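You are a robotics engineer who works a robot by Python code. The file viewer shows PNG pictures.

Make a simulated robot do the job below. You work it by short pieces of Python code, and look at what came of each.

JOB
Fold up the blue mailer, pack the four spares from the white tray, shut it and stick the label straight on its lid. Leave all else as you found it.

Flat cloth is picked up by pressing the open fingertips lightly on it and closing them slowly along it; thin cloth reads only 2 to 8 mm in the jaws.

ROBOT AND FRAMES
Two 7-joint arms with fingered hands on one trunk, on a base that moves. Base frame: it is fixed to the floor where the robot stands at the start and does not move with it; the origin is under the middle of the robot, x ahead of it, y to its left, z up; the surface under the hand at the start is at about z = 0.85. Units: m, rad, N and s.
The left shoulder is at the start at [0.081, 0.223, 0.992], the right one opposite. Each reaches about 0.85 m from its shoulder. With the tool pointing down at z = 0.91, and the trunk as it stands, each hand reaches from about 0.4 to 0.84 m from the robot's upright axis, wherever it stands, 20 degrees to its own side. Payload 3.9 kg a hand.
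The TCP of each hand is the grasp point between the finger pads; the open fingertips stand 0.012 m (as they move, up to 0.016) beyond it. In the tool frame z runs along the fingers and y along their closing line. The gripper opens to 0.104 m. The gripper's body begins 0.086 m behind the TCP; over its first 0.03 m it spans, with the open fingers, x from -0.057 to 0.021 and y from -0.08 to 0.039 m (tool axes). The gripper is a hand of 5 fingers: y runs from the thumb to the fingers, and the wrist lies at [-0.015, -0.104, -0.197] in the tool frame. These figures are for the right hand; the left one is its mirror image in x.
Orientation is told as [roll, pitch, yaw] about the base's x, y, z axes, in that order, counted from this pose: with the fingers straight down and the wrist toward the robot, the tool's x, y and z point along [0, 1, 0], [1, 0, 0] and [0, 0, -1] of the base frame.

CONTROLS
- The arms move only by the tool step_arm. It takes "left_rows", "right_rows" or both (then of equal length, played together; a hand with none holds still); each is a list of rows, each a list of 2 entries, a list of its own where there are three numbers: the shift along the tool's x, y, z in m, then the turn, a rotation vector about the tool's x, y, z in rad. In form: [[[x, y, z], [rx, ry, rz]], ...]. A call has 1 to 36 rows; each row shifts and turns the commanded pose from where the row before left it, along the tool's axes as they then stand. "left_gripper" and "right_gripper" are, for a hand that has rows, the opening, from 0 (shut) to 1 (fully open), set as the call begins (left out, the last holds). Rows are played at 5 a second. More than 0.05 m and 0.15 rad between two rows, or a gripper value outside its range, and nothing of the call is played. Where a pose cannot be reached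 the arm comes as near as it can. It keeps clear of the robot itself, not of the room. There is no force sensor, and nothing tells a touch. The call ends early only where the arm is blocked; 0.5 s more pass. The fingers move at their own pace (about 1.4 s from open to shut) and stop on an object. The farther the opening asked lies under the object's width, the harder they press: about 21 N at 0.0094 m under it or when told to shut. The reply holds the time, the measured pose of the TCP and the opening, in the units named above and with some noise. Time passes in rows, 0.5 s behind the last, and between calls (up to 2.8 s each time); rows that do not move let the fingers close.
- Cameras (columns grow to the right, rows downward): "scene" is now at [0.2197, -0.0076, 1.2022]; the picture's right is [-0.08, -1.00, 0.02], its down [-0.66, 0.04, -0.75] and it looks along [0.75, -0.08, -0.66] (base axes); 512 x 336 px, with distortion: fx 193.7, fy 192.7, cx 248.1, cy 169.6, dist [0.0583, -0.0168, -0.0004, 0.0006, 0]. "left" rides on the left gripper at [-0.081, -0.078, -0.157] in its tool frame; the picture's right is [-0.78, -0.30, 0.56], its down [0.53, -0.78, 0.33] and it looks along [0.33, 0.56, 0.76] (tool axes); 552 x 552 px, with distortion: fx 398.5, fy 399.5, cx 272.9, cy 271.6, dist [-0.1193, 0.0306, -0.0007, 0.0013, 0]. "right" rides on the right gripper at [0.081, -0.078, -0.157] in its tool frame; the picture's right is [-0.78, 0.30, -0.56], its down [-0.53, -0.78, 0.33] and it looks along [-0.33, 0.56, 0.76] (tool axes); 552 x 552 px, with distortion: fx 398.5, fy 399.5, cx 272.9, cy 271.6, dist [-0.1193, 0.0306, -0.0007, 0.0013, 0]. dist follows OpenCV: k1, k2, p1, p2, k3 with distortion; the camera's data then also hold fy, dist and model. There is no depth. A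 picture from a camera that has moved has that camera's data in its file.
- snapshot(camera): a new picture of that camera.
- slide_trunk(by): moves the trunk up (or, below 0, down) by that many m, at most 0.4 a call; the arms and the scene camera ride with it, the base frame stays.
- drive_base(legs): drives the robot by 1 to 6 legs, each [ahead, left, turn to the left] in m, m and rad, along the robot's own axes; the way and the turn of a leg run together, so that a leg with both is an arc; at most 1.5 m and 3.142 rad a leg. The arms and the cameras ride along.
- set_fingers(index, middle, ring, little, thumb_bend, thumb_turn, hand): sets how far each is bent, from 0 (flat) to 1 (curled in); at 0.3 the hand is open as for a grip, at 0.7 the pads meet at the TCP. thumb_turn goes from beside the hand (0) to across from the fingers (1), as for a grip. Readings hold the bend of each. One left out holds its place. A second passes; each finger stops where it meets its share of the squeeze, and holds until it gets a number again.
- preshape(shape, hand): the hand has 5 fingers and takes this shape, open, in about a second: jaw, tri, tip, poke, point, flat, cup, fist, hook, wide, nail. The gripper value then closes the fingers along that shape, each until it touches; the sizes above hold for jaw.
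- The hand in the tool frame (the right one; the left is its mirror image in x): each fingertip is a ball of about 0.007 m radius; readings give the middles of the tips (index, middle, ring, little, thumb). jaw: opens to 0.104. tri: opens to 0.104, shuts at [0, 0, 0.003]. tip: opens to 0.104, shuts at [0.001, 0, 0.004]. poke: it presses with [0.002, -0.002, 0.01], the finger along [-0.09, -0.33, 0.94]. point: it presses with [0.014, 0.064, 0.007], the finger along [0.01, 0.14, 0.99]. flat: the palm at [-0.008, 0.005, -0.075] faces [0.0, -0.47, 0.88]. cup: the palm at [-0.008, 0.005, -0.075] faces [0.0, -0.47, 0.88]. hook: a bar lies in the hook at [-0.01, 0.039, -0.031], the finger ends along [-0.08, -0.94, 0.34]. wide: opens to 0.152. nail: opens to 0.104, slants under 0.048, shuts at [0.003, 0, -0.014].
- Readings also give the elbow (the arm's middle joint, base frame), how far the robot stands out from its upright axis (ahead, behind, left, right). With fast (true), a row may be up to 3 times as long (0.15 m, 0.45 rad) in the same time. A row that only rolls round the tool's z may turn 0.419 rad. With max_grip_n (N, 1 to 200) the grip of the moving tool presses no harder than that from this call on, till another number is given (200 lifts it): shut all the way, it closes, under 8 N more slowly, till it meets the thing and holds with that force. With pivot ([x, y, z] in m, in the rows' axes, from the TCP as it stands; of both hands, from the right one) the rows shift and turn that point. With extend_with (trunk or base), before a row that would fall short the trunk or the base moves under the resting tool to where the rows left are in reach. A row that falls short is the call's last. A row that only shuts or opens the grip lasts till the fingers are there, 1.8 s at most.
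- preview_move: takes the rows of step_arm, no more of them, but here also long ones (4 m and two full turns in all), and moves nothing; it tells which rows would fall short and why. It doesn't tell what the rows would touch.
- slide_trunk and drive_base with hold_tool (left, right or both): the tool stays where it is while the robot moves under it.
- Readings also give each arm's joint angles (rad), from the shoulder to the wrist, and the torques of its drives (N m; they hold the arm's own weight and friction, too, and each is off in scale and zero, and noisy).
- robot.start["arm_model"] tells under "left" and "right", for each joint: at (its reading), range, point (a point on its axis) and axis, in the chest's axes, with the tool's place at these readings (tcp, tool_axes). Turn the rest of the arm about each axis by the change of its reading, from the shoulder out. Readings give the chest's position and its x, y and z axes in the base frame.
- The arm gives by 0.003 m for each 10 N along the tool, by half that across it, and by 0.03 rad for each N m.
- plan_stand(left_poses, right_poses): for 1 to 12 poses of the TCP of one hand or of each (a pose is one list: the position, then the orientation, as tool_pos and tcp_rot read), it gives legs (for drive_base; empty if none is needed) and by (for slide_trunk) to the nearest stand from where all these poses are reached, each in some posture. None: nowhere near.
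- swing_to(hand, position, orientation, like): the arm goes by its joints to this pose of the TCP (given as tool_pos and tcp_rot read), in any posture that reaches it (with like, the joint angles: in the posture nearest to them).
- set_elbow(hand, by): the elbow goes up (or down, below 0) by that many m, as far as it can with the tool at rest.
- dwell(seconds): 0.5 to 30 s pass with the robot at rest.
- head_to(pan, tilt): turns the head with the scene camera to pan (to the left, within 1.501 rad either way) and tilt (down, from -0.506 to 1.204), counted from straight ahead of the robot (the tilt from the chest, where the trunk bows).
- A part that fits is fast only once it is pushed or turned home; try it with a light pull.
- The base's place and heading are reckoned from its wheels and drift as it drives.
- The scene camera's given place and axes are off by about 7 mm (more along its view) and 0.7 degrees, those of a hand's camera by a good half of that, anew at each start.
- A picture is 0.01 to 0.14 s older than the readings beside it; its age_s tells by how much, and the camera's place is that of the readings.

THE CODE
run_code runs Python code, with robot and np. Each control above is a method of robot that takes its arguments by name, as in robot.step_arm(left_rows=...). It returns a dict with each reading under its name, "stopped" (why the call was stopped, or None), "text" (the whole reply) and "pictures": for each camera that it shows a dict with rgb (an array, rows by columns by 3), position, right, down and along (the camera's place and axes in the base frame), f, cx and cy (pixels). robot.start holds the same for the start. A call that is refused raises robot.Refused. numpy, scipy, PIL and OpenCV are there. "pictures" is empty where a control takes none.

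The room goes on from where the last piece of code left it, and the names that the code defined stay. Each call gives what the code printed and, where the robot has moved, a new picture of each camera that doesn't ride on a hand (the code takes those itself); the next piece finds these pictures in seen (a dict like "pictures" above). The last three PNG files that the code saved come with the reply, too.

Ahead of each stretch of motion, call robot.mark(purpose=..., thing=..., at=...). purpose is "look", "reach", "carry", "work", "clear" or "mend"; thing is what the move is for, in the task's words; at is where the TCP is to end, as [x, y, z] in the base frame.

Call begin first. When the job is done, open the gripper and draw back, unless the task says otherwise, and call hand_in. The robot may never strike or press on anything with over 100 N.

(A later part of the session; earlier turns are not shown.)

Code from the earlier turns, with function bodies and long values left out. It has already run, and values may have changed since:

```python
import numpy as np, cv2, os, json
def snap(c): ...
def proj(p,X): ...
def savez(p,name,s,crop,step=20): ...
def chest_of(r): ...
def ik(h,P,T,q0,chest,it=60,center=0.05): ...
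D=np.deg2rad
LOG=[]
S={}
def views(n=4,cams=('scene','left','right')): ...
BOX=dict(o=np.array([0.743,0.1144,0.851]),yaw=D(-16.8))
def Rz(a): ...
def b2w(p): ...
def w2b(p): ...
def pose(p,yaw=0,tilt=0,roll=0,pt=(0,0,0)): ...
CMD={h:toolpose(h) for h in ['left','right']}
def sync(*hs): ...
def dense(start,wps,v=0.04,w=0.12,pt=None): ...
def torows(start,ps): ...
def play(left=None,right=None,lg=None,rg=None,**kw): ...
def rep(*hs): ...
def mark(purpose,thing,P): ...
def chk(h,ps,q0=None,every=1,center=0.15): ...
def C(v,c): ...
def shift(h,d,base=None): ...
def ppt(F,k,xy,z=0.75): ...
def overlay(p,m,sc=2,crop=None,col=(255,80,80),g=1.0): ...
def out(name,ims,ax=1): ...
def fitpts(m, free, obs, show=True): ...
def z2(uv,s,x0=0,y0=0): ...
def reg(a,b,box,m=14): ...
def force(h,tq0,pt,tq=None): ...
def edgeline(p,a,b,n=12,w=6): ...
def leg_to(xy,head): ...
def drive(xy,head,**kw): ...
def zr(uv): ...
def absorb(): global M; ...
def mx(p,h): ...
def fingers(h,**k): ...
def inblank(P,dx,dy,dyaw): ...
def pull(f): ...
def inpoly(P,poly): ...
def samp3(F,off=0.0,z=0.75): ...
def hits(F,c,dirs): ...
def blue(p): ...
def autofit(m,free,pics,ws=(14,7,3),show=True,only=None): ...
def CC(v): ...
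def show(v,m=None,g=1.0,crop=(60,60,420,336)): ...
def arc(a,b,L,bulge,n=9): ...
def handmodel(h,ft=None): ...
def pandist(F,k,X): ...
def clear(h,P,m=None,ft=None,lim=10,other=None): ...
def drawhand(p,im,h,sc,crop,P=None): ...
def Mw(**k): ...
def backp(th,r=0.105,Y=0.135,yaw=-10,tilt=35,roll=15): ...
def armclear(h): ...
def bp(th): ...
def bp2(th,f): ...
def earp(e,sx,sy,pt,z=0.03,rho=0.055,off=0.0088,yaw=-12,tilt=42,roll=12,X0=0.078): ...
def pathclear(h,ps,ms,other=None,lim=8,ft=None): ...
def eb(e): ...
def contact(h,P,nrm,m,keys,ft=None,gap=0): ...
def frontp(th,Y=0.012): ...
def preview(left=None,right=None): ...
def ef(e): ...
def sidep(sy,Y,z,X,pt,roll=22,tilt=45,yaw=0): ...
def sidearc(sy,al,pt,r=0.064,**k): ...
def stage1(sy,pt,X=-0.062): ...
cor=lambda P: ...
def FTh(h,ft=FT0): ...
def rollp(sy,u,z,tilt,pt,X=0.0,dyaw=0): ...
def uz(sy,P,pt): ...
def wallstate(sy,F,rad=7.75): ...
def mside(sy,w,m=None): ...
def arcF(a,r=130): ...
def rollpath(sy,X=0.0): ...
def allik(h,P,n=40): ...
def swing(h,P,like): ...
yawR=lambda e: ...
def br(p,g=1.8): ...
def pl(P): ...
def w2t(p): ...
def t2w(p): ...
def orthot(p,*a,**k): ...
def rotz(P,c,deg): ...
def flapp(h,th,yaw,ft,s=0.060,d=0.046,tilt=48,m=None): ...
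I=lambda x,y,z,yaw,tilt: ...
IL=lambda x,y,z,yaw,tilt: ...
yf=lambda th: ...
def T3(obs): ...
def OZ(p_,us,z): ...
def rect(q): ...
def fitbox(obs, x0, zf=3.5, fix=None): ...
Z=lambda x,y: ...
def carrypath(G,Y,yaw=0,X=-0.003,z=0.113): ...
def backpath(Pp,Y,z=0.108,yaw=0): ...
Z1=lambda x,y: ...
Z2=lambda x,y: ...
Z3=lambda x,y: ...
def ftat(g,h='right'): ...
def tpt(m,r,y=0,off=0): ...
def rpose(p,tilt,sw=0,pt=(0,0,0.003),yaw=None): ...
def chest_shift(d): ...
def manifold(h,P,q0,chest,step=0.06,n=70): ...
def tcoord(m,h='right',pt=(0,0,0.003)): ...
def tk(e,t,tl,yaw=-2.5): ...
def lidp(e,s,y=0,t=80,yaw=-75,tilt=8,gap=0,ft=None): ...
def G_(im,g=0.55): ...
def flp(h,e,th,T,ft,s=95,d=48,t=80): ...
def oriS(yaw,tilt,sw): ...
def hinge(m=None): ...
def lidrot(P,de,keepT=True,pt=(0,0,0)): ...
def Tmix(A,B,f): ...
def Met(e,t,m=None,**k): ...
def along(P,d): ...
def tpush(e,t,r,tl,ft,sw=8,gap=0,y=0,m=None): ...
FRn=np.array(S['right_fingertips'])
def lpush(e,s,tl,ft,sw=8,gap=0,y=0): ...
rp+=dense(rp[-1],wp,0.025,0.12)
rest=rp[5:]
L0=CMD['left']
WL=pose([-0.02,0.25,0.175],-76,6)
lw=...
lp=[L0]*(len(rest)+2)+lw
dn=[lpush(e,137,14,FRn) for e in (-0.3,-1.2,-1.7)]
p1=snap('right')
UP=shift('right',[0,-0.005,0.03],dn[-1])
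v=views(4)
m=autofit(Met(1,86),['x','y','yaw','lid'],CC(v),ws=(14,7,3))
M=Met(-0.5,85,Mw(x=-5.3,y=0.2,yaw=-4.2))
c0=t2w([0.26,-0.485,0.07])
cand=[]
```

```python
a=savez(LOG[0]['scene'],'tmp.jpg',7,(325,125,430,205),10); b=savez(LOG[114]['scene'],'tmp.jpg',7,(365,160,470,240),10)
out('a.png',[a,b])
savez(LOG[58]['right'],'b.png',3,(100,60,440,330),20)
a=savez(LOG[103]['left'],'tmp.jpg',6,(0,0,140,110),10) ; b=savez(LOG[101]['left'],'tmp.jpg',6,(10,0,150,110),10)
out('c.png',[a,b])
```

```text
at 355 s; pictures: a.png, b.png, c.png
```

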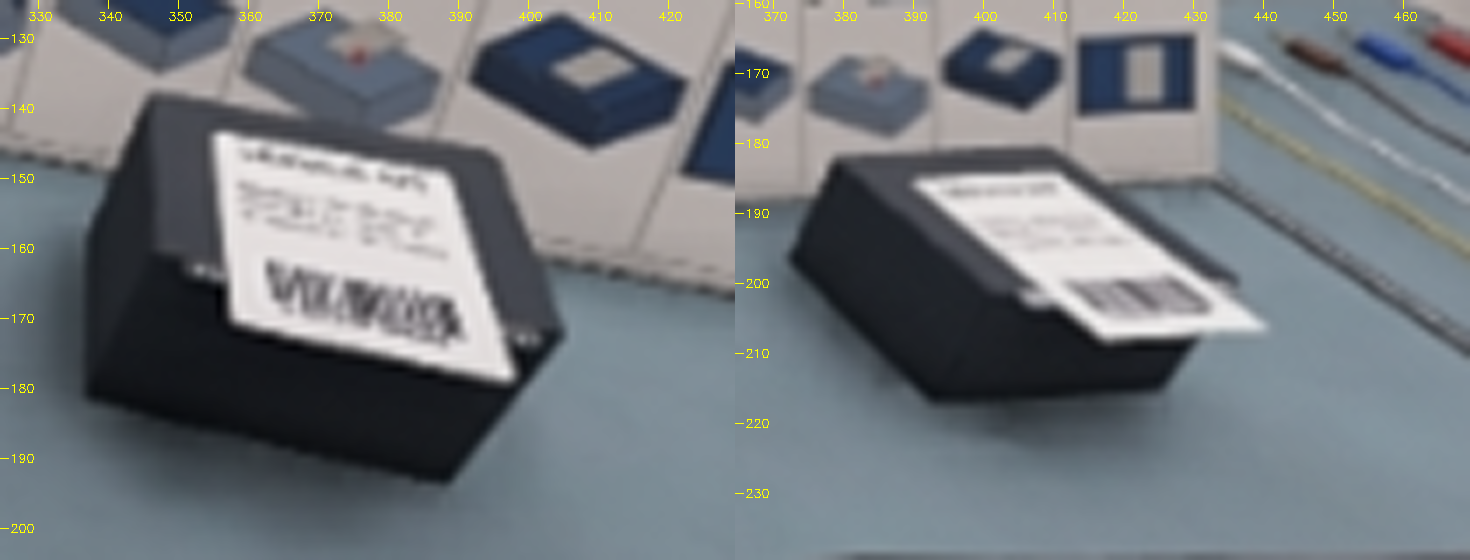

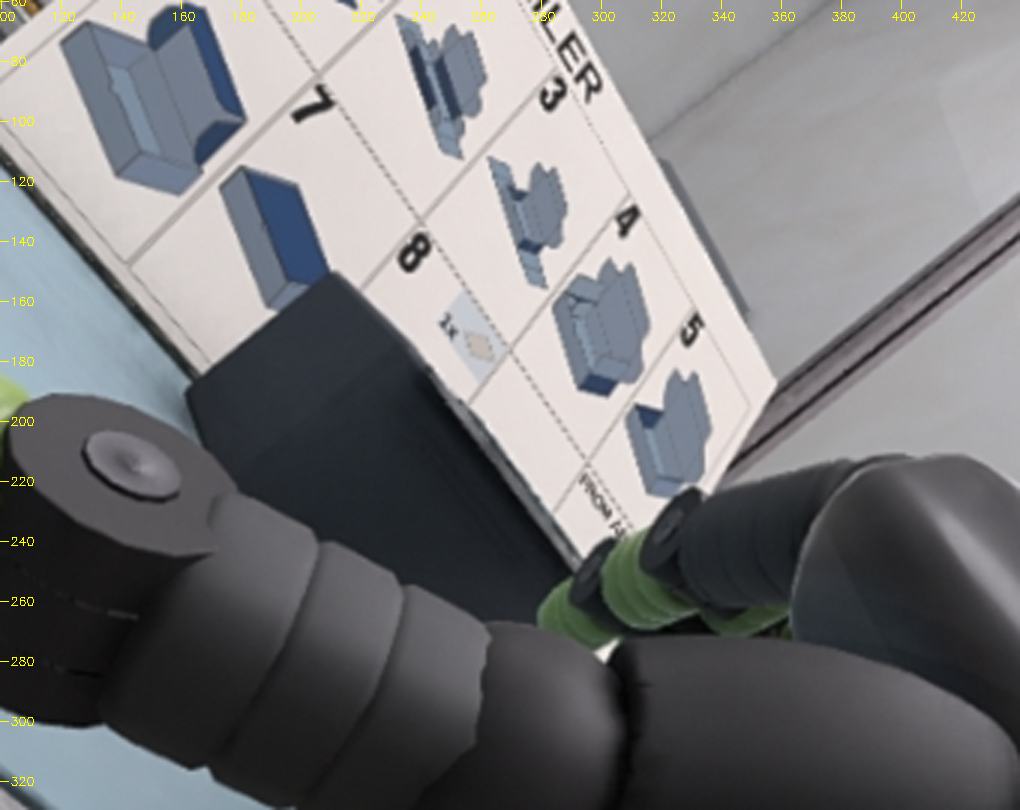

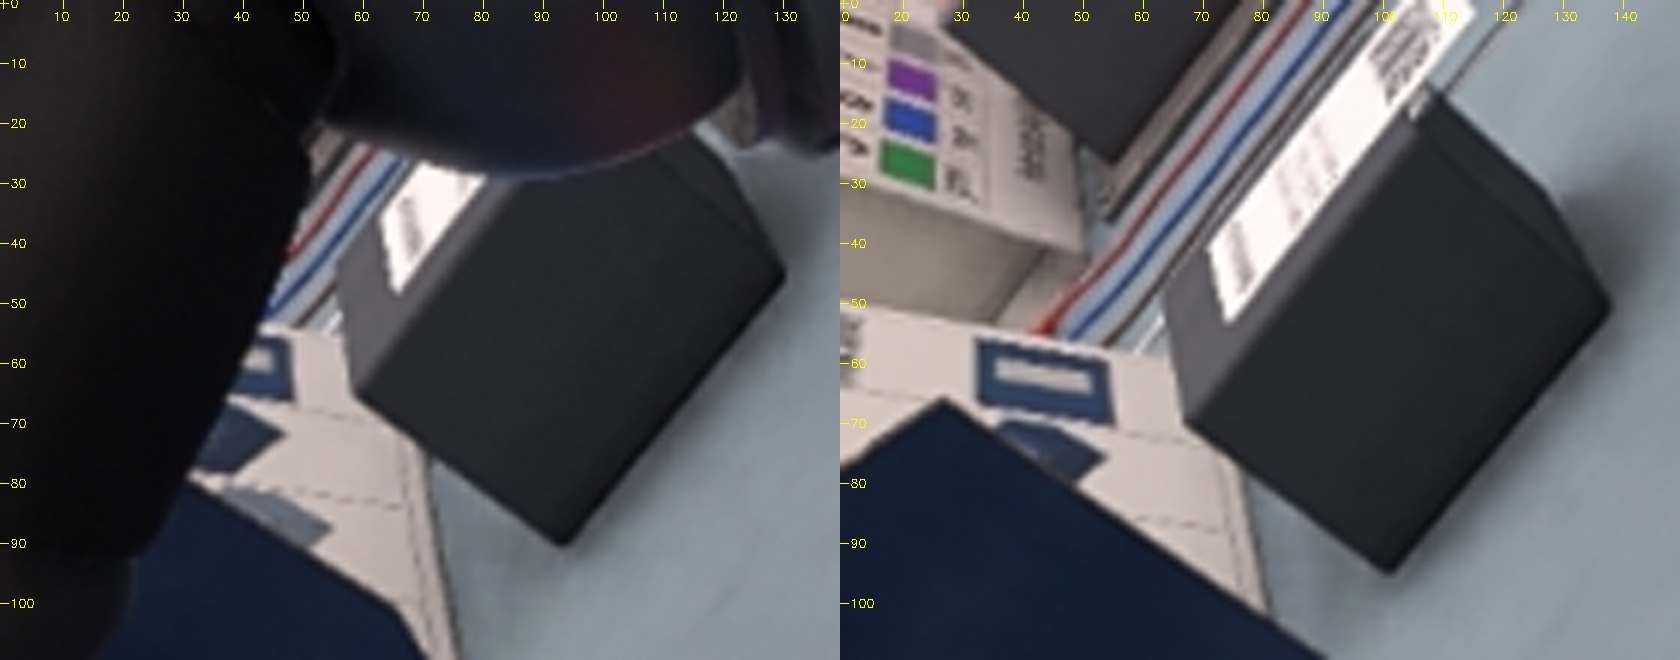

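```python
U0=[z2(u_,7,325,125) for u_ in [(212,131),(452,170),(519,381),(231,322)]]
U1=[z2(u_,7,365,160) for u_ in [(177,180),(337,173),(536,328),(372,340)]]
U2=[z2(u_,6,10,0) if u_ else None for u_ in [(388,322),(367,245),None,(636,14)]]
p0,p1,p2=C(LOG[0],'scene'),C(LOG[114],'scene'),C(LOG[101],'left')
for i in range(4):
    print(i,T3([(p0,U0[i]),(p1,U1[i])]),T3([(p1,U1[i]),(p2,U2[i])]) if U2[i] is not None else None)
for z in (0.065,0.07,0.075,0.08):
    for p,U in ((p0,U0),(p1,U1)):
        c=OZ(p,U,z); a=(c[0]+c[1]-c[2]-c[3])/2; print(z,c.tolist(),'L %.1f W %.1f yaw %.1f'%(np.linalg.norm(a),np.linalg.norm((c[0]+c[3]-c[1]-c[2])/2),np.rad2deg(np.arctan2(a[1],a[0]))))
# dispenser bottom corners
print(OZ(p1,[z2(u_,7,365,160) for u_ in [(55,258),(197,403),(428,389)]],0),OZ(p0,[z2(u_,7,325,125) for u_ in [(85,397),(447,484)]],0),OZ(p2,[z2(u_,6,10,0) for u_ in [(548,572),(770,307)]],0))
```

```text
0 (array([ 108.8, -581.7,   72.8]), [0.0024, 0.0024]) (array([ 101.2, -574.8,   75.3]), [0.0004, 0.0004])
1 (array([ 103.2, -655.9,   80.3]), [0.0025, 0.0025]) (array([ 108.8, -662.8,   72.9]), [0.0001, 0.0001])
2 (array([  -1.2, -666.8,   72.2]), [0.0028, 0.0028]) None
3 (array([  -7.7, -588.5,   72.4]), [0.0026, 0.0026]) (array([ -12.3, -583.6,   73.8]), [0.0003, 0.0003])
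0.065 [[127.8, -585.7], [136.4, -667.5], [13.9, -673.7], [7.0, -592.6]] L 121.8 W 81.8 yaw 3.1
0.065 [[115.2, -588.4], [119.3, -674.7], [2.3, -673.3], [-3.7, -594.7]] L 118.0 W 82.6 yaw 1.2
0.07 [[118.7, -583.9], [127.2, -664.3], [6.7, -670.5], [-0.0, -590.7]] L 119.8 W 80.5 yaw 3.1
0.07 [[108.7, -582.0], [112.8, -667.3], [-2.8, -665.9], [-8.8, -588.2]] L 116.6 W 81.7 yaw 1.2
0.075 [[109.6, -582.2], [117.9, -661.2], [-0.4, -667.3], [-7.0, -588.9]] L 117.6 W 79.1 yaw 3.1
0.075 [[102.3, -575.6], [106.3, -659.9], [-8.0, -658.5], [-13.9, -581.7]] L 115.3 W 80.7 yaw 1.2
0.08 [[100.5, -580.5], [108.7, -658.1], [-7.6, -664.0], [-14.1, -587.0]] L 115.6 W 77.6 yaw 3.1
0.08 [[95.8, -569.2], [99.7, -652.5], [-13.1, -651.1], [-19.0, -575.3]] L 113.8 W 79.7 yaw 1.2
[[ 129.8 -556.9]
 [  21.1 -560.5]
 [  28.2 -678.8]] [[  28.3 -566.8]
 [  35.2 -685.4]] [[ 127.7 -557.3]
 [  20.9 -562.9]]
at 355 s; pictures: none, as the robot has not moved
```

```python
LY=3.5; ln=np.array([-0.009,-0.624,0.074]); ul=np.array([np.cos(D(LY)),np.sin(D(LY)),0]); ll=np.array([-ul[1],ul[0],0])
pin=ln+0.015*ul+0.004*ll
for tl in (50,58,64):
  for sw in (-25,-12,0,10):
    P=rpose(pin,tl,sw,yaw=LY)
    r=manifold('right',P,[1.3,1.3,-1.3,1.3,2.0,-0.8,0.0],chest_of(S))
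    if not r: print(tl,sw,'none'); continue
    b=max(r,key=lambda a:a[0]); top=max(r,key=lambda a:a[1][2])
    print(tl,sw,'best m%.2f'%b[0],np.round(b[2],1),np.round(b[1],2),'top',np.round(top[2],1),np.round(top[1],2),{k:d for k,d in clear('right',P,M,ft=ftat(0.2),lim=40).items()})
```

```text
50 -25 best m0.87 [ 0.4  1.5 -0.8  1.6 -0.8 -0.6  2.1] [-0.48 -0.58  0.24] top [ 2.1  1.5 -2.5  1.6 -0.8 -0.6  2.2] [-0.47 -0.58  0.26] {}
50 -12 best m0.99 [ 1.1  1.6 -1.5  1.5  1.8  0.4 -0.4] [-0.49 -0.58  0.25] top [-0.8  2.4 -0.5  1.5  2.3  1.2  0.2] [-0.32 -0.49  0.38] {}
50 0 none
50 10 best m1.09 [ 0.4  0.8  0.6  1.2  1.7 -0.9 -1.1] [-0.43 -0.49  0.05] top [ 2.   0.7  2.5  1.2 -0.9 -1.5 -2.2] [-0.28 -0.47  0.32] {}
58 -25 best m0.91 [-0.1  1.2 -0.   1.6 -1.1 -0.5  2.1] [-0.51 -0.57  0.16] top [ 2.   1.5 -2.5  1.6 -1.  -0.9  2.4] [-0.46 -0.58  0.26] {'wrist:table': 27}
58 -12 best m1.03 [ 0.9  1.5 -1.3  1.5  1.8  0.6 -0.2] [-0.48 -0.58  0.25] top [ 2.   1.5 -2.5  1.5  1.8  0.7 -0.2] [-0.47 -0.58  0.26] {'wrist:table': 34}
58 0 best m1.08 [ 0.3  0.7  0.6  1.3  1.8 -0.7 -1.2] [-0.45 -0.47  0.02] top [ 1.4  0.3  1.9  1.3  0.2 -1.7 -1.9] [-0.22 -0.36  0.19] {'wrist:table': 35}
58 10 best m1.03 [ 0.4  0.7  0.7  1.1  1.8 -1.  -1.2] [-0.42 -0.47  0.04] top [ 1.9  0.7  2.5  1.1 -0.8 -1.6 -2.3] [-0.27 -0.47  0.3 ] {'wrist:table': 31}
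64 -25 best m0.95 [ 0.1  0.7  0.4  1.6 -1.5 -0.   1.9] [-0.5  -0.47  0.02] top [ 1.9  1.4 -2.5  1.6 -1.  -1.   2.6] [-0.44 -0.58  0.26] {'wrist:table': 5, 'camera:table': 27, 'cuff:table': 37}
64 -12 best m1.07 [ 0.7  1.5 -1.2  1.4  1.7  0.8 -0.2] [-0.47 -0.58  0.23] top [ 1.9  1.5 -2.5  1.4  1.8  0.9 -0.2] [-0.45 -0.58  0.26] {'wrist:table': 11}
64 0 best m1.24 [ 0.1  0.9  0.4  1.3 -0.5  0.5  1.4] [-0.49 -0.51  0.06] top [ 1.9  1.4 -2.5  1.3  1.5  0.9  0.3] [-0.44 -0.58  0.26] {'wrist:table': 11}
64 10 best m0.98 [ 0.4  0.6  0.7  1.1  1.9 -1.  -1.4] [-0.41 -0.46  0.03] top [ 1.8  0.7  2.5  1.1 -0.6 -1.7 -2.3] [-0.27 -0.47  0.27] {'wrist:table': 8, 'cuff:table': 39}
at 355 s; pictures: none, as the robot has not moved
```

```python
def track(h,ps,q,ch,center=0.03):
    mm=9; q6=[]; 
    for p in ps:
        q,e,mg,pts=ik(h,p[0],p[1],q,ch,it=20,center=center); mm=min(mm,mg if e<0.002 else -e); q6.append(q[5])
    return q,mm,max(q6),pts
qr=np.array(S['right_joint angles']); ql=np.array(S['left_joint angles'])
for d in ([0,-0.15,0],[0,-0.22,0],[0,-0.3,0],[-0.03,-0.3,0],[0,-0.36,0]):
  for sw in (0,-10):
    ch=chest_shift(d); R0c=shift('right',d)
    G=rpose(pin,58,sw,yaw=LY); Ap=shift('right',[-0.045,0,0.01],G)
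    ps=dense(R0c,[(b2w([-0.06,(w2b(R0c[0])[1]-0.62)/2,0.12]),Tmix(R0c[1],G[1],0.5)),Ap,G],0.03,0.1)
    q,mm,q6,pts=track('right',ps,qr,ch); s='%s sw%d grasp m%.2f q6max %.2f %s elb %s'%(d,sw,mm,q6,np.round(q,1),np.round(w2b(pts[3]),2))
    Pl=rpose([-0.04,-0.015,0.13],60,sw,yaw=-4)
    q,mm,q6,pts=track('right',dense(G,[shift('right',[-0.04,0,0.09],G),shift('right',[0,0,0.03],Pl),Pl],0.03,0.1),q,ch); s+='\n     place m%.2f q6max %.2f %s elb %s'%(mm,q6,np.round(q,1),np.round(w2b(pts[3]),2))
    q,e,mg,pts=ik('left',*pose([0.045,-0.015,0.09],-70,8),ql,ch,center=0.1); print(s,' left m%.2f'%mg)
```

```text
[0, -0.15, 0] sw0 grasp m0.11 q6max -0.69 [ 1.2  1.5 -1.7  1.8 -1.2 -0.7  2.7] elb [-0.47 -0.73  0.24]
     place m0.13 q6max -0.50 [ 1.  -0.2 -1.3  1.5 -0.9 -1.6  1.3] elb [-0.27 -0.31  0.07]  left m0.75
[0, -0.15, 0] sw-10 grasp m0.10 q6max -0.83 [ 1.2  1.5 -1.7  1.9 -0.9 -0.8  2.3] elb [-0.46 -0.73  0.24]
     place m0.06 q6max -0.70 [ 0.9 -0.3 -1.3  1.4 -1.  -1.7  1.2] elb [-0.29 -0.27  0.07]  left m0.75
[0, -0.22, 0] sw0 grasp m0.11 q6max -0.80 [ 1.3  1.4 -1.7  2.  -1.  -0.8  2.4] elb [-0.44 -0.79  0.23]
     place m-0.02 q6max -0.67 [ 1.1 -0.4 -1.4  1.2 -0.8 -1.6  1.4] elb [-0.28 -0.32  0.1 ]  left m0.66
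[0, -0.22, 0] sw-10 grasp m0.11 q6max -1.00 [ 1.3  1.4 -1.8  2.  -0.8 -1.   2.1] elb [-0.42 -0.79  0.23]
     place m-0.09 q6max -0.91 [ 1.2 -0.4 -1.5  1.  -0.7 -1.8  1.4] elb [-0.27 -0.32  0.12]  left m0.66
[0, -0.3, 0] sw0 grasp m0.13 q6max -0.99 [ 1.3  1.3 -1.8  2.1 -0.8 -1.   2.1] elb [-0.4  -0.86  0.22]
     place m-0.19 q6max -0.93 [ 1.2 -0.4 -1.6  0.8 -0.6 -1.6  1.6] elb [-0.26 -0.4   0.14]  left m0.53
[0, -0.3, 0] sw-10 grasp m0.13 q6max -1.22 [ 1.4  1.2 -1.8  2.1 -0.7 -1.2  1.9] elb [-0.37 -0.85  0.21]
     place m-0.27 q6max -1.20 [ 1.2 -0.4 -1.6  0.7 -0.5 -1.7  1.5] elb [-0.26 -0.4   0.15]  left m0.53
[-0.03, -0.3, 0] sw0 grasp m0.23 q6max -0.93 [ 1.3  1.2 -1.7  2.  -0.8 -0.9  2.1] elb [-0.41 -0.85  0.21]
     place m-0.20 q6max -0.89 [ 1.3 -0.4 -1.6  0.7 -0.5 -1.5  1.6] elb [-0.29 -0.4   0.15]  left m0.25
[-0.03, -0.3, 0] sw-10 grasp m0.23 q6max -1.16 [ 1.4  1.1 -1.8  2.  -0.6 -1.2  1.9] elb [-0.39 -0.84  0.21]
     place m-0.27 q6max -1.15 [ 1.3 -0.4 -1.6  0.6 -0.5 -1.7  1.5] elb [-0.29 -0.4   0.16]  left m0.25
[0, -0.36, 0] sw0 grasp m0.15 q6max -1.15 [ 1.4  1.1 -1.8  2.1 -0.7 -1.2  2. ] elb [-0.35 -0.89  0.21]
     place m-0.32 q6max -1.14 [ 1.3 -0.4 -1.6  0.6 -0.5 -1.6  1.6] elb [-0.26 -0.46  0.15]  left m0.34
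[0, -0.36, 0] sw-10 grasp m0.16 q6max -1.40 [ 1.4  1.  -1.9  2.1 -0.6 -1.4  1.9] elb [-0.32 -0.87  0.21]
     place m-0.39 q6max -1.39 [ 1.3 -0.4 -1.6  0.5 -0.5 -1.7  1.5] elb [-0.26 -0.46  0.15]  left m0.34
at 355 s; pictures: none, as the robot has not moved
```

```python
for d in ([0,0,0],[0,-0.08,0],[0,-0.13,0]):
  for sw in (0,-8,-16,-24):
    ch=chest_shift(d); R0c=shift('right',d)
    G=rpose(pin,58,sw,yaw=LY); Ap=shift('right',[-0.045,0,0.01],G)
    ps=dense(R0c,[(b2w([-0.05,(w2b(R0c[0])[1]-0.62)/2,0.12]),Tmix(R0c[1],G[1],0.6)),Ap,G],0.03,0.1)
    q,mm,q6,pts=track('right',ps,qr,ch); s='%s sw%d grasp m%.2f q6max %.2f %s elb %s'%(d,sw,mm,q6,np.round(q,1),np.round(w2b(pts[3]),2))
    Pl=rpose([-0.04,-0.015,0.13],60,sw,yaw=-4)
    ps2=dense(G,[shift('right',[-0.02,0,0.09],G),shift('right',[0,0,0.03],Pl),Pl],0.03,0.1)
    q,mm,q6,pts=track('right',ps2,q,ch); s+='\n     place m%.2f q6max %.2f %s elb %s'%(mm,q6,np.round(q,1),np.round(w2b(pts[3]),2))
    print(s)
    if d[1]==0:
        al=ps+ps2; idx=list(range(len(al)-1,-1,-2))[::-1]
        print('   ',robot.preview_move(right_rows=torows(CMD['right'],[al[i] for i in idx][-36:]))['text'].split('\n')[0][:260],len(ps)//2,len(idx))
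```

```text
[0, 0, 0] sw0 grasp m-0.12 q6max -0.45 [ 1.1  1.5 -1.6  1.3 -1.8 -0.7  3. ] elb [-0.47 -0.58  0.25]
     place m-0.14 q6max -0.52 [ 0.8  0.2 -1.1  2.  -0.9 -1.5  1.1] elb [-0.31 -0.29  0.02]
    every row is in reach 12 25
[0, 0, 0] sw-8 grasp m-0.02 q6max -0.55 [ 1.3  1.5 -1.8  1.4 -1.5 -0.6  3. ] elb [-0.48 -0.58  0.25]
     place m-0.02 q6max -0.39 [ 1.   0.2 -1.3  1.9 -0.8 -1.8  1.2] elb [-0.26 -0.28  0.06]
    every row is in reach 12 25
[0, 0, 0] sw-16 grasp m0.11 q6max -0.67 [ 1.3  1.5 -1.7  1.5 -1.2 -0.7  2.7] elb [-0.48 -0.58  0.25]
     place m0.14 q6max -0.46 [ 0.9  0.1 -1.3  1.8 -0.9 -1.8  1. ] elb [-0.28 -0.25  0.04]
    every row is in reach 12 25
[0, 0, 0] sw-24 grasp m0.12 q6max -0.79 [ 1.3  1.5 -1.7  1.6 -1.  -0.8  2.4] elb [-0.47 -0.58  0.25]
     place m0.10 q6max -0.60 [ 0.8 -0.  -1.2  1.7 -1.1 -1.8  0.9] elb [-0.29 -0.21  0.03]
    every row is in reach 12 25
[0, -0.08, 0] sw0 grasp m-0.01 q6max -0.58 [ 1.3  1.5 -1.7  1.6 -1.5 -0.6  3. ] elb [-0.48 -0.66  0.25]
     place m-0.00 q6max -0.39 [ 1.   0.  -1.3  1.8 -0.8 -1.7  1.3] elb [-0.26 -0.31  0.06]
[0, -0.08, 0] sw-8 grasp m0.12 q6max -0.69 [ 1.3  1.5 -1.7  1.7 -1.2 -0.7  2.7] elb [-0.48 -0.66  0.25]
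     place m0.17 q6max -0.48 [ 0.9 -0.1 -1.3  1.7 -0.9 -1.7  1.1] elb [-0.28 -0.28  0.05]
[0, -0.08, 0] sw-16 grasp m0.12 q6max -0.80 [ 1.3  1.5 -1.7  1.8 -1.  -0.8  2.4] elb [-0.47 -0.66  0.25]
     place m0.15 q6max -0.63 [ 0.9 -0.2 -1.2  1.6 -1.  -1.7  1. ] elb [-0.29 -0.25  0.05]
[0, -0.08, 0] sw-24 grasp m0.13 q6max -0.94 [ 1.3  1.5 -1.7  1.8 -0.8 -0.9  2.1] elb [-0.46 -0.66  0.24]
     place m0.10 q6max -0.80 [ 0.9 -0.3 -1.2  1.4 -1.2 -1.8  1. ] elb [-0.3  -0.22  0.05]
[0, -0.13, 0] sw0 grasp m0.12 q6max -0.66 [ 1.2  1.5 -1.7  1.8 -1.3 -0.7  2.8] elb [-0.47 -0.71  0.25]
     place m0.17 q6max -0.45 [ 1.  -0.1 -1.3  1.6 -0.8 -1.6  1.3] elb [-0.27 -0.31  0.07]
[0, -0.13, 0] sw-8 grasp m0.12 q6max -0.76 [ 1.3  1.5 -1.7  1.8 -1.  -0.8  2.4] elb [-0.47 -0.71  0.24]
     place m0.15 q6max -0.59 [ 1.  -0.2 -1.3  1.5 -0.9 -1.7  1.2] elb [-0.28 -0.28  0.06]
[0, -0.13, 0] sw-16 grasp m0.13 q6max -0.90 [ 1.3  1.5 -1.7  1.9 -0.9 -0.9  2.2] elb [-0.45 -0.71  0.24]
     place m0.05 q6max -0.76 [ 0.9 -0.3 -1.3  1.3 -1.  -1.7  1.1] elb [-0.3  -0.25  0.06]
[0, -0.13, 0] sw-24 grasp m0.14 q6max -1.07 [ 1.3  1.4 -1.8  1.9 -0.7 -1.1  2. ] elb [-0.44 -0.7   0.23]
     place m-0.02 q6max -0.95 [ 1.  -0.4 -1.3  1.2 -1.1 -1.8  1.1] elb [-0.3  -0.23  0.08]
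at 355 s; pictures: scene
```

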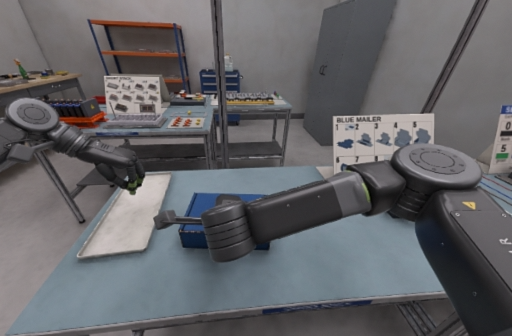

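```python
for d,sw in (([0,0,0],-16),([0,-0.08,0],-8),([0,-0.13,0],0),([0,-0.16,0],5),([-0.03,-0.14,0],0)):
  for tl,z in ((60,0.13),(50,0.15)):
    ch=chest_shift(d); Pl=rpose([-0.04,-0.015,z],tl,sw,yaw=-4)
    r=manifold('right',Pl,[1.0,-0.1,-1.3,1.6,-0.8,-1.6,1.3],ch,step=0.1,n=30)
    r=sorted(r,key=lambda a:a[1][2]); print(d,sw,tl,[(round(a[1][2],2),round(a[2][5],2),round(a[2][1],2)) for a in r[::max(1,len(r)//7)]+r[-1:]])
```

```text
[0, 0, 0] -16 60 [(np.float64(-0.03), np.float64(-1.15), np.float64(-0.28)), (np.float64(-0.03), np.float64(-1.09), np.float64(-0.32)), (np.float64(-0.03), np.float64(-1.03), np.float64(-0.37)), (np.float64(-0.02), np.float64(-1.39), np.float64(-0.13)), (np.float64(-0.01), np.float64(-1.5), np.float64(-0.07)), (np.float64(0.01), np.float64(-1.61), np.float64(-0.01)), (np.float64(0.03), np.float64(-1.71), np.float64(0.03)), (np.float64(0.05), np.float64(-1.8), np.float64(0.07)), (np.float64(0.07), np.float64(-1.88), np.float64(0.09)), (np.float64(0.1), np.float64(-1.96), np.float64(0.11)), (np.float64(0.1), np.float64(-1.96), np.float64(0.11))]
[0, 0, 0] -16 50 [(np.float64(-0.01), np.float64(-1.29), np.float64(-0.37)), (np.float64(-0.01), np.float64(-1.41), np.float64(-0.28)), (np.float64(-0.0), np.float64(-1.52), np.float64(-0.21)), (np.float64(0.01), np.float64(-1.62), np.float64(-0.14)), (np.float64(0.03), np.float64(-1.72), np.float64(-0.07)), (np.float64(0.05), np.float64(-1.81), np.float64(-0.02)), (np.float64(0.07), np.float64(-1.89), np.float64(0.02)), (np.float64(0.09), np.float64(-1.95), np.float64(0.06)), (np.float64(0.09), np.float64(-1.95), np.float64(0.06))]
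[0, -0.08, 0] -8 60 [(np.float64(-0.01), np.float64(-1.15), np.float64(-0.37)), (np.float64(-0.01), np.float64(-1.27), np.float64(-0.3)), (np.float64(-0.0), np.float64(-1.38), np.float64(-0.24)), (np.float64(0.01), np.float64(-1.48), np.float64(-0.18)), (np.float64(0.03), np.float64(-1.58), np.float64(-0.14)), (np.float64(0.04), np.float64(-1.68), np.float64(-0.1)), (np.float64(0.07), np.float64(-1.76), np.float64(-0.08)), (np.float64(0.09), np.float64(-1.84), np.float64(-0.06)), (np.float64(0.12), np.float64(-1.9), np.float64(-0.05)), (np.float64(0.14), np.float64(-1.96), np.float64(-0.05)), (np.float64(0.14), np.float64(-1.96), np.float64(-0.05))]
[0, -0.08, 0] -8 50 [(np.float64(0.01), np.float64(-1.41), np.float64(-0.36)), (np.float64(0.02), np.float64(-1.52), np.float64(-0.3)), (np.float64(0.03), np.float64(-1.61), np.float64(-0.24)), (np.float64(0.05), np.float64(-1.7), np.float64(-0.18)), (np.float64(0.07), np.float64(-1.78), np.float64(-0.14)), (np.float64(0.09), np.float64(-1.85), np.float64(-0.11)), (np.float64(0.12), np.float64(-1.9), np.float64(-0.08)), (np.float64(0.14), np.float64(-1.95), np.float64(-0.06)), (np.float64(0.16), np.float64(-1.96), np.float64(-0.06))]
[0, -0.13, 0] 0 60 [(np.float64(-0.01), np.float64(-1.15), np.float64(-0.37)), (np.float64(0.01), np.float64(-1.37), np.float64(-0.25)), (np.float64(0.05), np.float64(-1.56), np.float64(-0.17)), (np.float64(0.09), np.float64(-1.71), np.float64(-0.13)), (np.float64(0.14), np.float64(-1.83), np.float64(-0.12)), (np.float64(0.19), np.float64(-1.91), np.float64(-0.14)), (np.float64(0.25), np.float64(-1.94), np.float64(-0.19)), (np.float64(0.3), np.float64(-1.92), np.float64(-0.27)), (np.float64(0.34), np.float64(-1.86), np.float64(-0.37)), (np.float64(0.34), np.float64(-1.86), np.float64(-0.37))]
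[0, -0.13, 0] 0 50 [(np.float64(0.03), np.float64(-1.43), np.float64(-0.35)), (np.float64(0.05), np.float64(-1.6), np.float64(-0.25)), (np.float64(0.1), np.float64(-1.74), np.float64(-0.17)), (np.float64(0.15), np.float64(-1.84), np.float64(-0.13)), (np.float64(0.2), np.float64(-1.88), np.float64(-0.12)), (np.float64(0.26), np.float64(-1.89), np.float64(-0.14)), (np.float64(0.31), np.float64(-1.84), np.float64(-0.19)), (np.float64(0.36), np.float64(-1.75), np.float64(-0.27)), (np.float64(0.4), np.float64(-1.65), np.float64(-0.36))]
[0, -0.16, 0] 5 60 [(np.float64(0.0), np.float64(-1.14), np.float64(-0.37)), (np.float64(0.02), np.float64(-1.35), np.float64(-0.27)), (np.float64(0.06), np.float64(-1.53), np.float64(-0.19)), (np.float64(0.11), np.float64(-1.67), np.float64(-0.16)), (np.float64(0.16), np.float64(-1.78), np.float64(-0.16)), (np.float64(0.21), np.float64(-1.84), np.float64(-0.19)), (np.float64(0.26), np.float64(-1.86), np.float64(-0.25)), (np.float64(0.31), np.float64(-1.83), np.float64(-0.34)), (np.float64(0.32), np.float64(-1.81), np.float64(-0.37))]
[0, -0.16, 0] 5 50 [(np.float64(0.04), np.float64(-1.42), np.float64(-0.35)), (np.float64(0.07), np.float64(-1.58), np.float64(-0.25)), (np.float64(0.12), np.float64(-1.7), np.float64(-0.19)), (np.float64(0.17), np.float64(-1.78), np.float64(-0.16)), (np.float64(0.22), np.float64(-1.81), np.float64(-0.16)), (np.float64(0.28), np.float64(-1.8), np.float64(-0.2)), (np.float64(0.33), np.float64(-1.73), np.float64(-0.26)), (np.float64(0.38), np.float64(-1.63), np.float64(-0.36)), (np.float64(0.38), np.float64(-1.63), np.float64(-0.36))]
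[-0.03, -0.14, 0] 0 60 [(np.float64(0.01), np.float64(-1.17), np.float64(-0.36)), (np.float64(0.03), np.float64(-1.37), np.float64(-0.26)), (np.float64(0.07), np.float64(-1.54), np.float64(-0.18)), (np.float64(0.12), np.float64(-1.67), np.float64(-0.15)), (np.float64(0.17), np.float64(-1.77), np.float64(-0.14)), (np.float64(0.22), np.float64(-1.82), np.float64(-0.18)), (np.float64(0.27), np.float64(-1.83), np.float64(-0.24)), (np.float64(0.31), np.float64(-1.79), np.float64(-0.33)), (np.float64(0.32), np.float64(-1.78), np.float64(-0.35))]
[-0.03, -0.14, 0] 0 50 [(np.float64(0.04), np.float64(-1.39), np.float64(-0.36)), (np.float64(0.07), np.float64(-1.55), np.float64(-0.25)), (np.float64(0.11), np.float64(-1.67), np.float64(-0.18)), (np.float64(0.17), np.float64(-1.75), np.float64(-0.15)), (np.float64(0.22), np.float64(-1.79), np.float64(-0.14)), (np.float64(0.27), np.float64(-1.78), np.float64(-0.17)), (np.float64(0.33), np.float64(-1.72), np.float64(-0.23)), (np.float64(0.37), np.float64(-1.62), np.float64(-0.32)), (np.float64(0.38), np.float64(-1.59), np.float64(-0.35))]
at 355 s; pictures: none, as the robot has not moved
```

```python
dv=Rz(BOX['yaw'])@np.array([-0.02,-0.14,0])
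mark('reach','label',rpose(pin,58,0,yaw=LY))
a,b=drive(np.array(S['robot x, y, heading'][:2])+dv[:2],S['robot x, y, heading'][2])
print(a,b); rep(); sync('left','right')
v=views(5)
m=autofit(M,['x','y','yaw'],CC(v),ws=(14,7,3)); show(v,m)
savez(v['scene'],'c.png',5,(300,100,500,260),20)
```

```text
leg [-0.028 -0.139  0.   ]
[ 0.2758  0.4646 -0.437 ] [ 0.1877  0.355  -0.443 ]
left err [ 2.1 -2.3  0. ] [ 0.16 -0.02  0.29] tcp [-42.  106.2 175. ] w 0.0 bend [0.71, 0.71, 0.71, 0.71, 0.74, 1.0]
   tips [[-49.1, 102.2, 171.1], [-29.8, 107.1, 171.9], [-15.0, 109.6, 175.2], [0.2, 113.3, 187.2], [-39.8, 106.1, 175.1]]
   q [1.656, 0.829, -1.222, 1.173, 2.065, -1.482, -0.983] tq [12.12, 0.35, 8.05, 0.68, 0.9, 0.25, 0.07]
right err [ 2.6 -0.3  1.8] [-0.15 -0.08  0.11] tcp [-115.3 -128.8  109.4] w 0.0471 bend [0.52, 0.52, 0.52, 0.52, 0.51, 1.0]
   tips [[-85.2, -124.4, 114.6], [-85.3, -141.8, 112.2], [-86.7, -157.8, 113.2], [-88.8, -175.2, 123.4], [-144.6, -126.1, 98.2]]
   q [1.847, 0.286, -1.723, 2.042, 0.798, -1.581, 1.965] tq [13.12, -0.84, 7.2, -1.93, -1.08, -0.17, -0.41]
{'x': -5.0, 'y': -1.4, 'yaw': -4.1} n [307, 228, 326] med 0.65
at 356 s; pictures: scene, a.png, b.png, c.png
```

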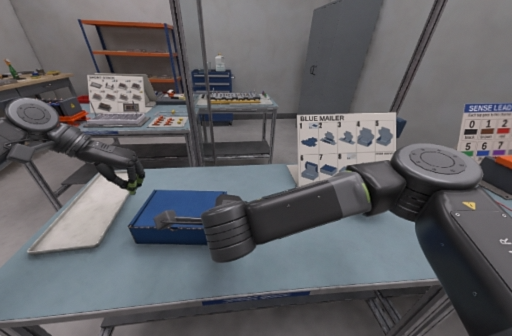

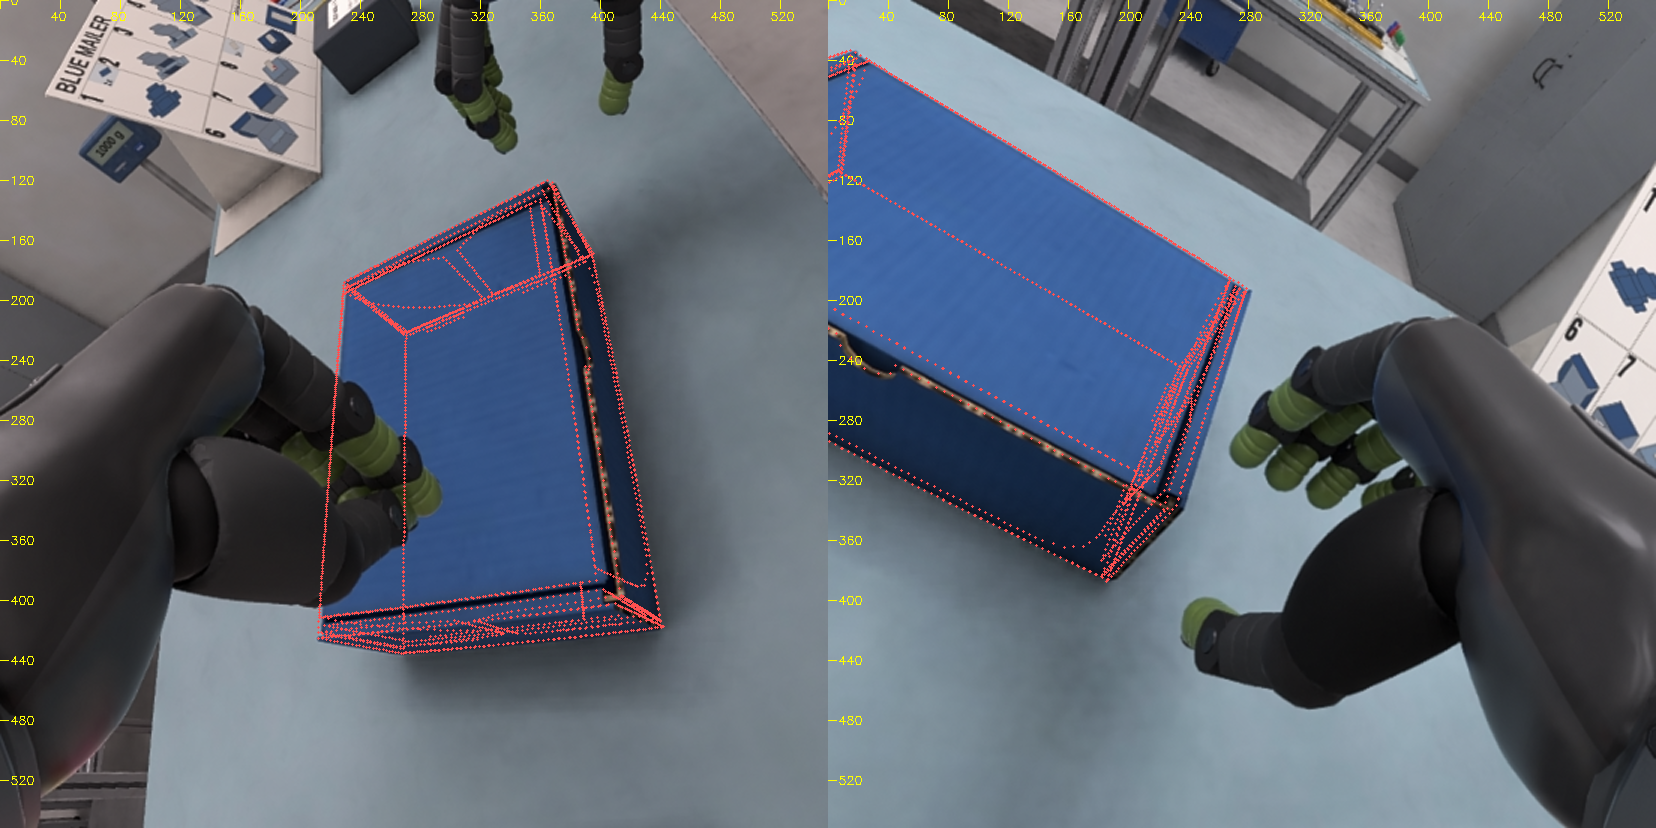

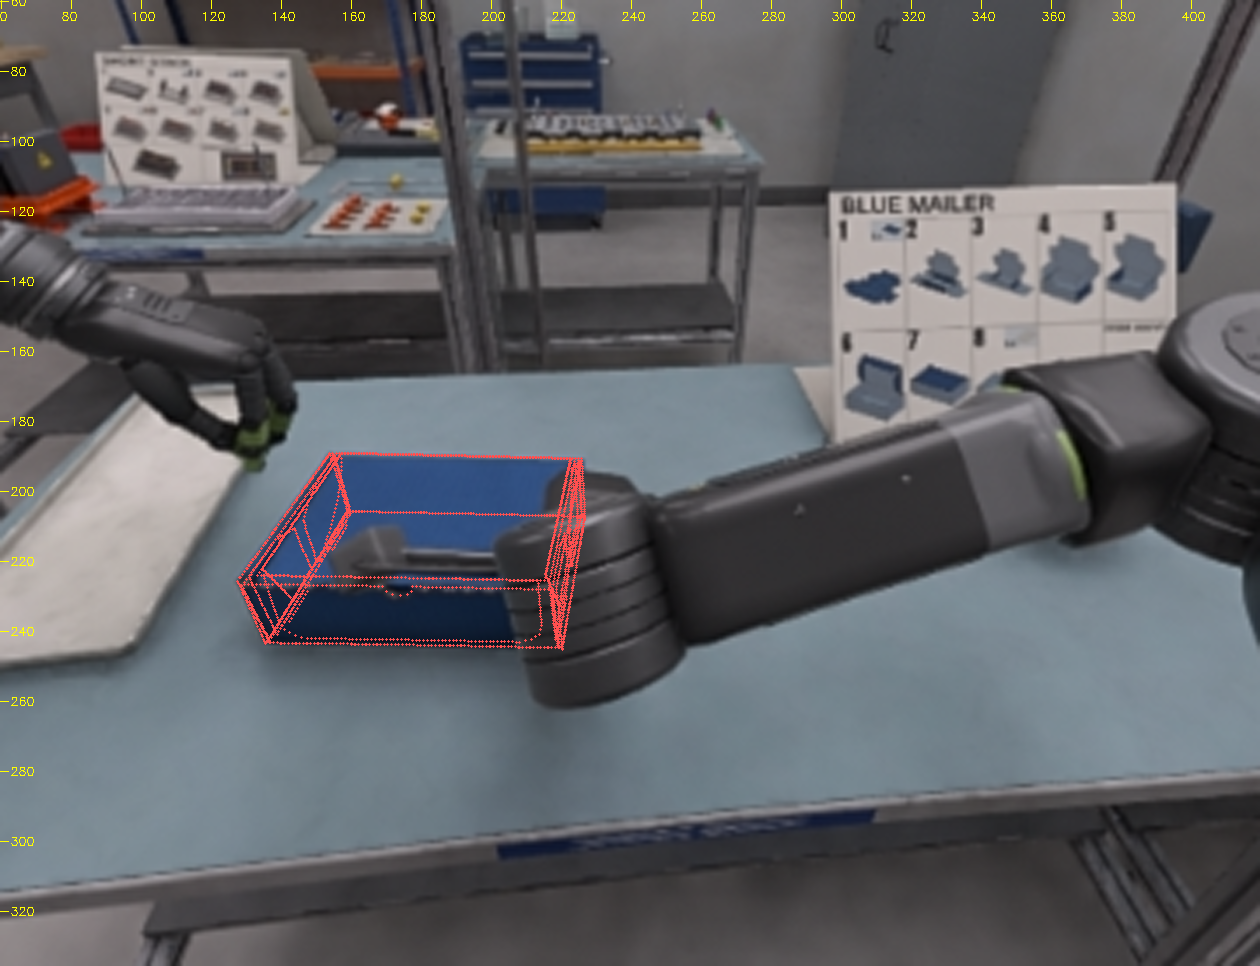

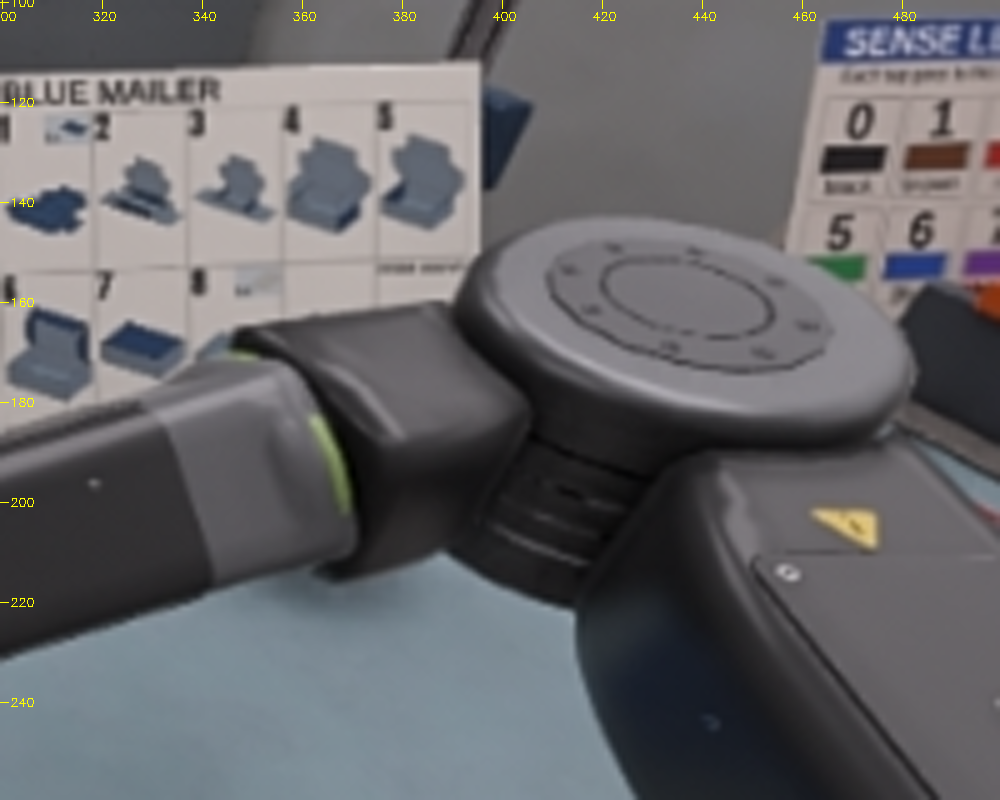

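```python
M=Mw(x=-5.0,y=-1.2,yaw=-4.1)
wp=[rpose([-0.095,-0.22,0.115],18,4,yaw=-2),rpose([-0.06,-0.38,0.115],26,0,yaw=0),rpose([-0.058,-0.52,0.115],35,0,yaw=2),rpose([-0.058,-0.615,0.108],43,0,yaw=3.5)]
ps=dense(CMD['right'],wp,0.048,0.12); print(len(ps),pathclear('right',ps,M,lim=25)); chk('right',ps,every=3,center=0.03); preview(right=ps)
mark('reach','label',rpose(pin,58,0,yaw=LY))
play(right=ps,rg=0.3)
rep('right')
v=views(4)
savez(v['right'],'a.png',2,(0,0,552,552),40); savez(v['scene'],'b.png',5,(280,120,480,290),20)
```

```text
11 {}
0 [ 1.86  0.42 -1.74  2.11  0.76 -1.55  1.89] e 0.0000 m 0.40 elbow [-0.24 -0.5   0.32] wrist [-0.26 -0.2   0.27]
3 [ 1.82  0.83 -1.76  2.26  0.57 -1.41  1.66] e 0.0000 m 0.25 elbow [-0.3  -0.62  0.3 ] wrist [-0.25 -0.32  0.26]
6 [ 1.69  1.26 -1.69  2.28  0.38 -1.07  1.43] e 0.0000 m 0.24 elbow [-0.41 -0.7   0.26] wrist [-0.25 -0.44  0.24]
9 [ 1.51  1.63 -1.64  2.11  0.05 -0.48  1.52] e 0.0000 m 0.40 elbow [-0.53 -0.73  0.26] wrist [-0.26 -0.59  0.2 ]
10 [ 1.55  1.7  -1.74  2.   -0.34 -0.31  1.87] e 0.0000 m 0.52 elbow [-0.55 -0.73  0.26] wrist [-0.27 -0.64  0.18]
every row is in reach
right err [-0.3 -0.5 -1.5] [ 0.25  0.04 -0.08] tcp [ -60.3 -615.6  108.7] w 0.0311 bend [0.58, 0.58, 0.58, 0.58, 0.58, 1.0]
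   tips [[-40.5, -607.5, 121.3], [-40.4, -625.8, 122.8], [-42.1, -641.6, 124.3], [-46.6, -656.6, 134.9], [-75.8, -615.6, 90.4]]
   q [1.909, 1.733, -2.019, 2.011, -0.115, -0.279, 1.613] tq [3.17, -3.75, 8.45, -0.66, -0.56, -0.11, -0.4]
at 359 s; pictures: scene, a.png, b.png
```

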